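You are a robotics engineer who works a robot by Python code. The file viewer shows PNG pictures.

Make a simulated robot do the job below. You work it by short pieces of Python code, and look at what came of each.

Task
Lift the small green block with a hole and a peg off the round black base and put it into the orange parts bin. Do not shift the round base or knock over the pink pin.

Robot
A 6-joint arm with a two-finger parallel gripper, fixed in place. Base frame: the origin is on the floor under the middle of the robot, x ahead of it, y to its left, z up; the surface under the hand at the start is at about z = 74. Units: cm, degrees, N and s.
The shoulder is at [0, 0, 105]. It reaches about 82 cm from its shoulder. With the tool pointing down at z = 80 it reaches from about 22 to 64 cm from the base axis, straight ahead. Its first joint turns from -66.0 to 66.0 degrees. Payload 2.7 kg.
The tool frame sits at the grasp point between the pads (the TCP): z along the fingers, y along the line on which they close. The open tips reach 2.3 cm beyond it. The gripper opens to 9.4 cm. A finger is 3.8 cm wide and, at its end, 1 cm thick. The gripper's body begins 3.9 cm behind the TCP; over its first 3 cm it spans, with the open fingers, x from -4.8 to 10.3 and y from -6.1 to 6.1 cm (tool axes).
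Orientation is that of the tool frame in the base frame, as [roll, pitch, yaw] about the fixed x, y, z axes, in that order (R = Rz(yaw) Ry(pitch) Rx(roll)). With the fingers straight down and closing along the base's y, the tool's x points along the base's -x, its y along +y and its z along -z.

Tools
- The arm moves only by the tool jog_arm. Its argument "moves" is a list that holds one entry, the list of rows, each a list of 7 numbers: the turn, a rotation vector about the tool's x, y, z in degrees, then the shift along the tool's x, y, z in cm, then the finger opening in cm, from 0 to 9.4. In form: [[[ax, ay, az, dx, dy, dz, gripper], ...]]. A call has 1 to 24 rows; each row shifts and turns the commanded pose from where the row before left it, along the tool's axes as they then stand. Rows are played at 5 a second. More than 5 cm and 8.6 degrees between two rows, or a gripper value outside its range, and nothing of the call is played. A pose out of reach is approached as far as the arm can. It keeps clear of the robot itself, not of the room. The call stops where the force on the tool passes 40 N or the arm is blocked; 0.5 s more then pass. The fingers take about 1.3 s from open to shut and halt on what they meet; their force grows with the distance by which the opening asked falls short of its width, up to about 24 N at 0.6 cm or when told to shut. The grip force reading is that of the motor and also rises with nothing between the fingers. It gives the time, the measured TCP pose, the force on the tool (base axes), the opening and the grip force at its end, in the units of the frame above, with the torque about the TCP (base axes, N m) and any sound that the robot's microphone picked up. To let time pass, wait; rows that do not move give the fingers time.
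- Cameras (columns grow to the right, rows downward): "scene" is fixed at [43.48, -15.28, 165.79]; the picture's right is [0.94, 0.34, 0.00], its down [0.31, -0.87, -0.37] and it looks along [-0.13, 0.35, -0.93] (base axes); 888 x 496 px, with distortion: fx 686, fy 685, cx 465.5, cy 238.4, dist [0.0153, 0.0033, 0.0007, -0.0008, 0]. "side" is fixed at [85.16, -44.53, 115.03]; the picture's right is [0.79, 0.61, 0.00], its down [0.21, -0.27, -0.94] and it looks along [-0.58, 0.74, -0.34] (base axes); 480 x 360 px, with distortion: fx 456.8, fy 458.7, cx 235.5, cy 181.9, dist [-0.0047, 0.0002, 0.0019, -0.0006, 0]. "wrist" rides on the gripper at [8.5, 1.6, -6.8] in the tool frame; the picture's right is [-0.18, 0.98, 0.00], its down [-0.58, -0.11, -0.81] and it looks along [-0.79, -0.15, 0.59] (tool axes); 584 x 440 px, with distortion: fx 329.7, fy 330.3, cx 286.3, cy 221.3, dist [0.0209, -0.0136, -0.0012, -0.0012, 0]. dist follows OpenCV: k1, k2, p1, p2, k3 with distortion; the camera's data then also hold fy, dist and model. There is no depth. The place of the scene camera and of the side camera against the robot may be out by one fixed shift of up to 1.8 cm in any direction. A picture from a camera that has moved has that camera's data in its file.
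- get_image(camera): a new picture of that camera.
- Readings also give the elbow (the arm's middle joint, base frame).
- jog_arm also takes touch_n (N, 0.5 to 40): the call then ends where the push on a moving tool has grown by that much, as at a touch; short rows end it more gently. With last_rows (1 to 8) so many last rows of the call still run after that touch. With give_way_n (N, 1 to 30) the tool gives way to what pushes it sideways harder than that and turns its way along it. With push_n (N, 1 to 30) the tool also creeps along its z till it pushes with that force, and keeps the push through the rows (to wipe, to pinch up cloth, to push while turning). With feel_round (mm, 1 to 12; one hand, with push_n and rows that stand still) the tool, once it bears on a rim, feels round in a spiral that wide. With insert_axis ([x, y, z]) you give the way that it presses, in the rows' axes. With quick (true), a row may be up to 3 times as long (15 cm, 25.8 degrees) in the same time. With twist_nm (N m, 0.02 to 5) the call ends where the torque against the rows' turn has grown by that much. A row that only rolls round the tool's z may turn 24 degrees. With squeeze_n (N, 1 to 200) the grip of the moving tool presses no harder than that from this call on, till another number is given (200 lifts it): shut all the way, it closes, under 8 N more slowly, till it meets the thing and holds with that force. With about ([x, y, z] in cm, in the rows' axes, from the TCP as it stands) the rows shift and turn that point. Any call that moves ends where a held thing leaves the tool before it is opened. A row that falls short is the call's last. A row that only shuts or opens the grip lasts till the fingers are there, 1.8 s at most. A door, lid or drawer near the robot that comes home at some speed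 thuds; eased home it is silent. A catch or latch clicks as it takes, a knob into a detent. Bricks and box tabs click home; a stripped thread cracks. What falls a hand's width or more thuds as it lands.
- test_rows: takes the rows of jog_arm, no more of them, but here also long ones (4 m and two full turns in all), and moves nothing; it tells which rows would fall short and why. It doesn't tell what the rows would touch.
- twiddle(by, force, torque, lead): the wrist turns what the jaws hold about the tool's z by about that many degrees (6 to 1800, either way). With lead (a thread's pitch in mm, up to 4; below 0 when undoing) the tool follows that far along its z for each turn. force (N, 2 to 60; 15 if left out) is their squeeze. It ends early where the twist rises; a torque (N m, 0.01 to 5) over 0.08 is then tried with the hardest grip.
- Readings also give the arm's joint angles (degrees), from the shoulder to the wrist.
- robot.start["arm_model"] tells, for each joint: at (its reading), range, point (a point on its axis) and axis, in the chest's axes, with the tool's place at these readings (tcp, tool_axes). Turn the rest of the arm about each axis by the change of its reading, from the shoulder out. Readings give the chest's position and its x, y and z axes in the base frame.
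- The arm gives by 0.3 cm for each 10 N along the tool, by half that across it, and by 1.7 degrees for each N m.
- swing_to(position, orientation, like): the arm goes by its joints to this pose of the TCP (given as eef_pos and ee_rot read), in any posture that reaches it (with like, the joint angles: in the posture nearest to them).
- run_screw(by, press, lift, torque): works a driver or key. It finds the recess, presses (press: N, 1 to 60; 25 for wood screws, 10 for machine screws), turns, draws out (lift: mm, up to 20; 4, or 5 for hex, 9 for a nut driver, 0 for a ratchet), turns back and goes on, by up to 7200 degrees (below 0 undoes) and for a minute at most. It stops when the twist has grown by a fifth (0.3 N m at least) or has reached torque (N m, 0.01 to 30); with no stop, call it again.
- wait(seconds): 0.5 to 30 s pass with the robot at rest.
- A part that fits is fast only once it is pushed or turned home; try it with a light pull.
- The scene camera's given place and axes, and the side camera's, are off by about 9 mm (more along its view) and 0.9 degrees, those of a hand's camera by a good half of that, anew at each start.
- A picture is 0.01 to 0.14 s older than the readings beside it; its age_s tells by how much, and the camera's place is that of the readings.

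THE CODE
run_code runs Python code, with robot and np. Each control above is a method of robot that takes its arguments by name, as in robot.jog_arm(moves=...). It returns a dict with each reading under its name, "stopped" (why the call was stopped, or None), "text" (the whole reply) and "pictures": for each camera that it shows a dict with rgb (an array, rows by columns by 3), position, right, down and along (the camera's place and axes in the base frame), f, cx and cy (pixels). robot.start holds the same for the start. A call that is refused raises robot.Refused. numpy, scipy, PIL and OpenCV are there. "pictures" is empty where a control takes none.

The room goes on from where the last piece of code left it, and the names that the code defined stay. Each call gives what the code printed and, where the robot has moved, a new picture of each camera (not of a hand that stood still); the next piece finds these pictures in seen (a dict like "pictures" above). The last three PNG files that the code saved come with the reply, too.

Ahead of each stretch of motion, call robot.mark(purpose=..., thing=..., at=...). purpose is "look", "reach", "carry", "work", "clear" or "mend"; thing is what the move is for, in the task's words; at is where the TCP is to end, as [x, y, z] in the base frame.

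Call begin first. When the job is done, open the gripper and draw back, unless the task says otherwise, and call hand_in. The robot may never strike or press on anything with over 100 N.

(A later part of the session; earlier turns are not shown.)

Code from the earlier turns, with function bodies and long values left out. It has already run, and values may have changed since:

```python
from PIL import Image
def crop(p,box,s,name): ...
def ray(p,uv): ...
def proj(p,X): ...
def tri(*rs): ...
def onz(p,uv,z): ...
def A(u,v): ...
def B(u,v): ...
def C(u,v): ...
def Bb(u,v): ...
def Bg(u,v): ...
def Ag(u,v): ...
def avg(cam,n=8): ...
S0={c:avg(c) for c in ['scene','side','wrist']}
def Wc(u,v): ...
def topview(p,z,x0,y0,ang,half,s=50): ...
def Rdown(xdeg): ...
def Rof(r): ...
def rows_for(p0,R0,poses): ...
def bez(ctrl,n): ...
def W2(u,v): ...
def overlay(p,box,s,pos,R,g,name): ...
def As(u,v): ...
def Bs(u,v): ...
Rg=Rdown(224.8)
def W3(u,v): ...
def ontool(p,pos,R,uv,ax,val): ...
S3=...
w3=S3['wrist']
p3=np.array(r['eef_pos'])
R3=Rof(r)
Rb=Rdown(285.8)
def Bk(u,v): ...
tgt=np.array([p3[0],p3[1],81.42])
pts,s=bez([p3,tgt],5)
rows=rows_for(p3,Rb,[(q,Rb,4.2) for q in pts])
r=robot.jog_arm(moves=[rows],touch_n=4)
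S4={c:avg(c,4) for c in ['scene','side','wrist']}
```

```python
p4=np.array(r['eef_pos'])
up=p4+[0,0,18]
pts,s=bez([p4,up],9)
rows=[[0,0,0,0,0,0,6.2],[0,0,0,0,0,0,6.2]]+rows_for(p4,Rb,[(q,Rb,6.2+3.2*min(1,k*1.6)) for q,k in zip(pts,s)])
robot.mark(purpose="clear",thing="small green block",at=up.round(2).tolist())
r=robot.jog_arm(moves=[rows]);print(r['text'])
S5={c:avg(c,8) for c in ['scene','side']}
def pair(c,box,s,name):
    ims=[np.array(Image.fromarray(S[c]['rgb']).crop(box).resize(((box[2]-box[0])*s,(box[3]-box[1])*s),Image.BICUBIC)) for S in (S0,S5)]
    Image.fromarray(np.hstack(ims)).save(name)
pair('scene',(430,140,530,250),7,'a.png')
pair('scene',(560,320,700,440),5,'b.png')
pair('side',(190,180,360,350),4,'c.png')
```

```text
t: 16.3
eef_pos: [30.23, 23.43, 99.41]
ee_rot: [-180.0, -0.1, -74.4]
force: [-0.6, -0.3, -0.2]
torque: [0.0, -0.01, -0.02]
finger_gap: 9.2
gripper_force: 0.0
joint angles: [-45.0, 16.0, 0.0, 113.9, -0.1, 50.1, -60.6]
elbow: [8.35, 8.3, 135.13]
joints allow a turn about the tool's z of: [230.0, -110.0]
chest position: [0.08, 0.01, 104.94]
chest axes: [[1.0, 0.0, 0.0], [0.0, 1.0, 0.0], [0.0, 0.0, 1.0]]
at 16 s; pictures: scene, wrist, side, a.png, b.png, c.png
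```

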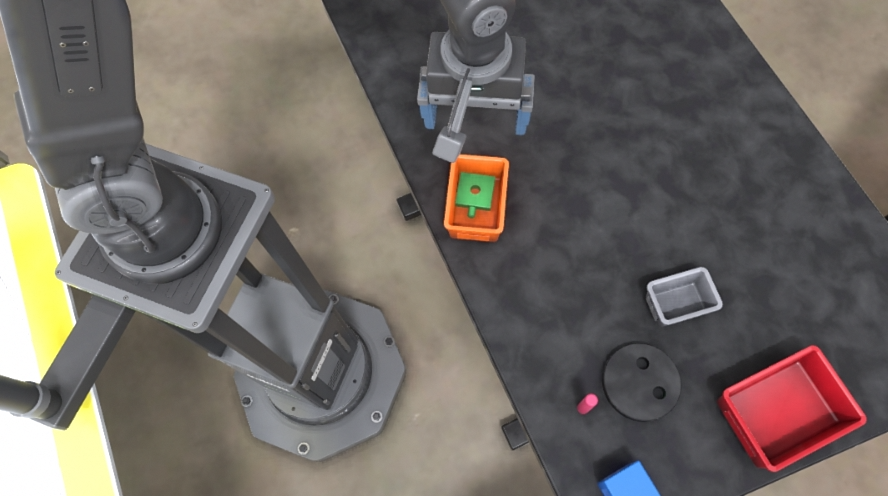

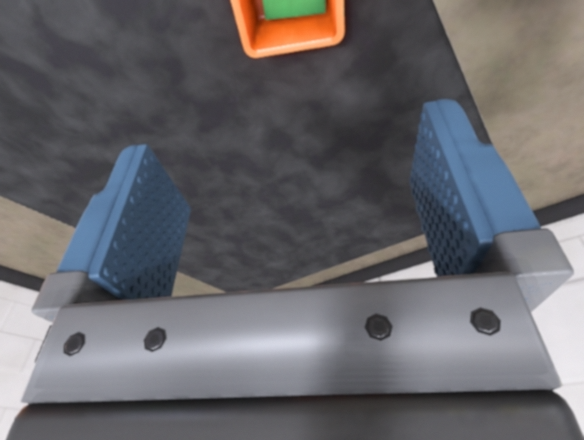

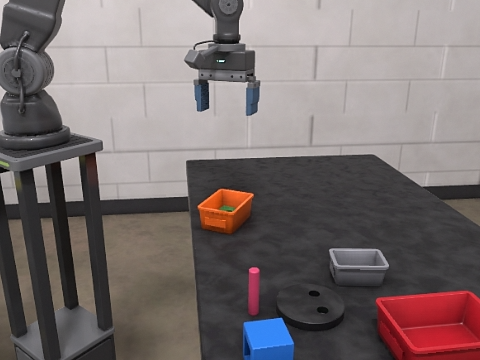

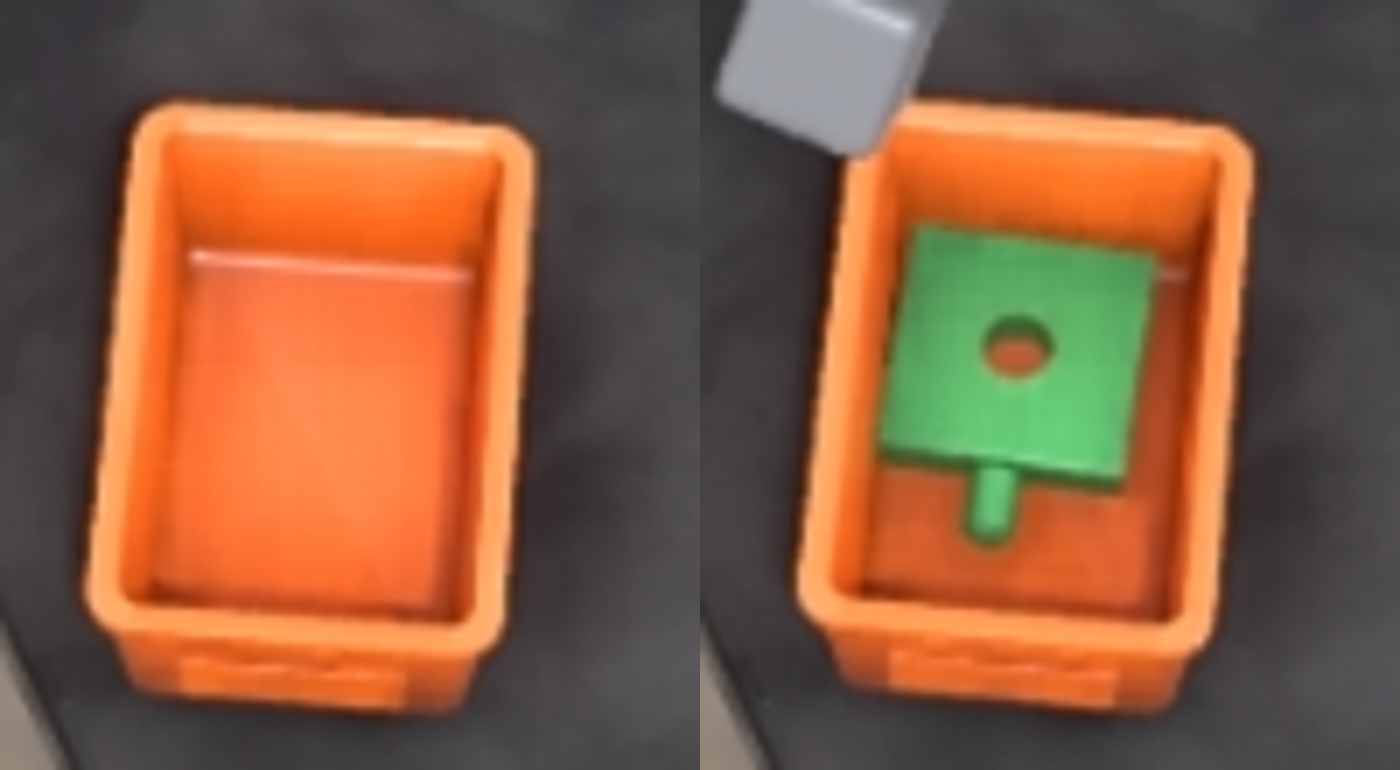

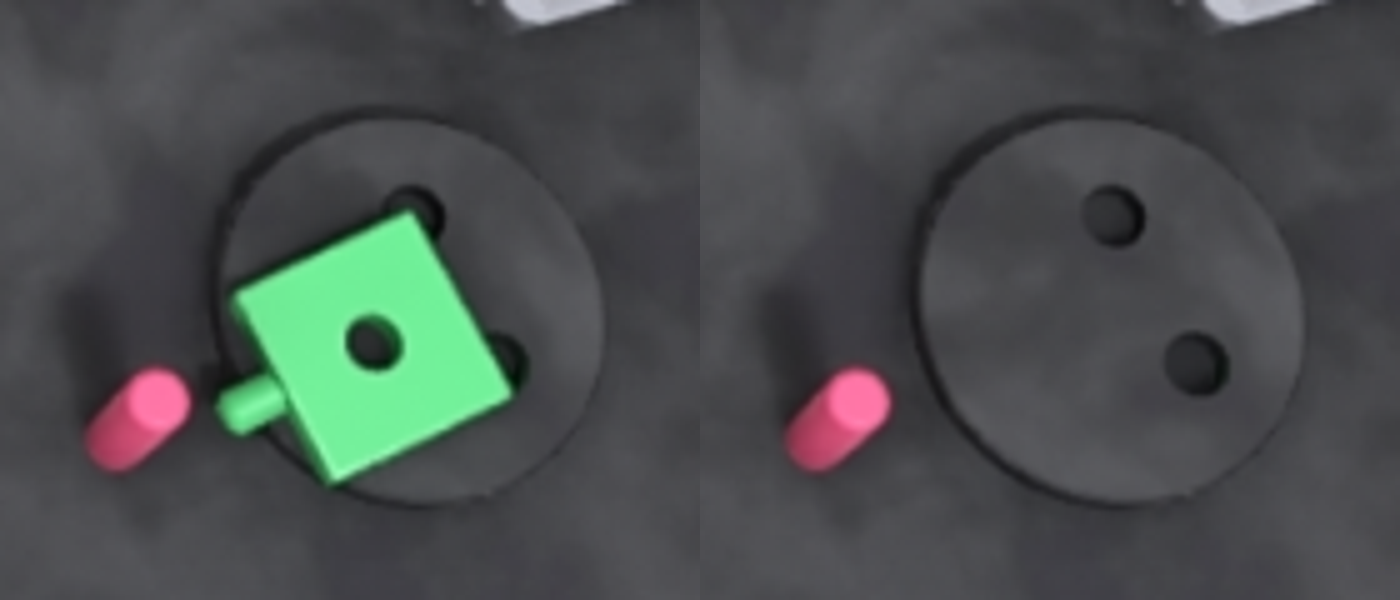

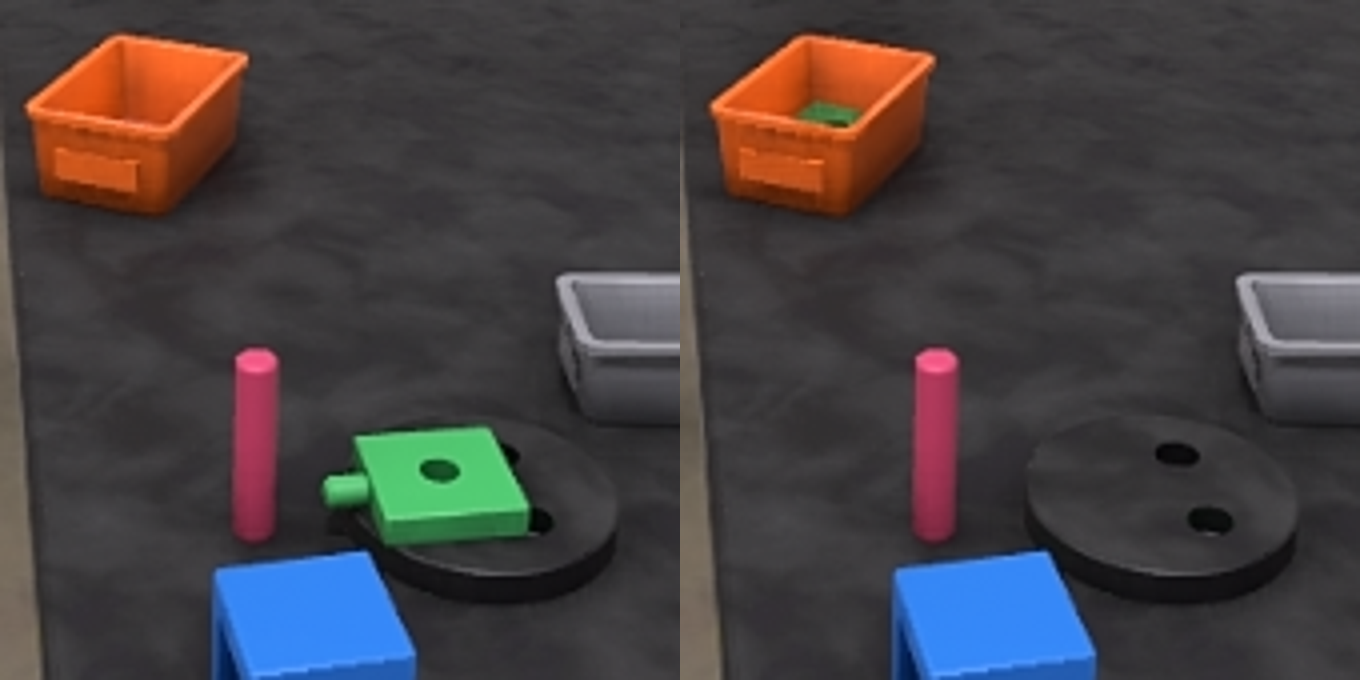

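Request:
hand_in()

```text
Handed in.
```

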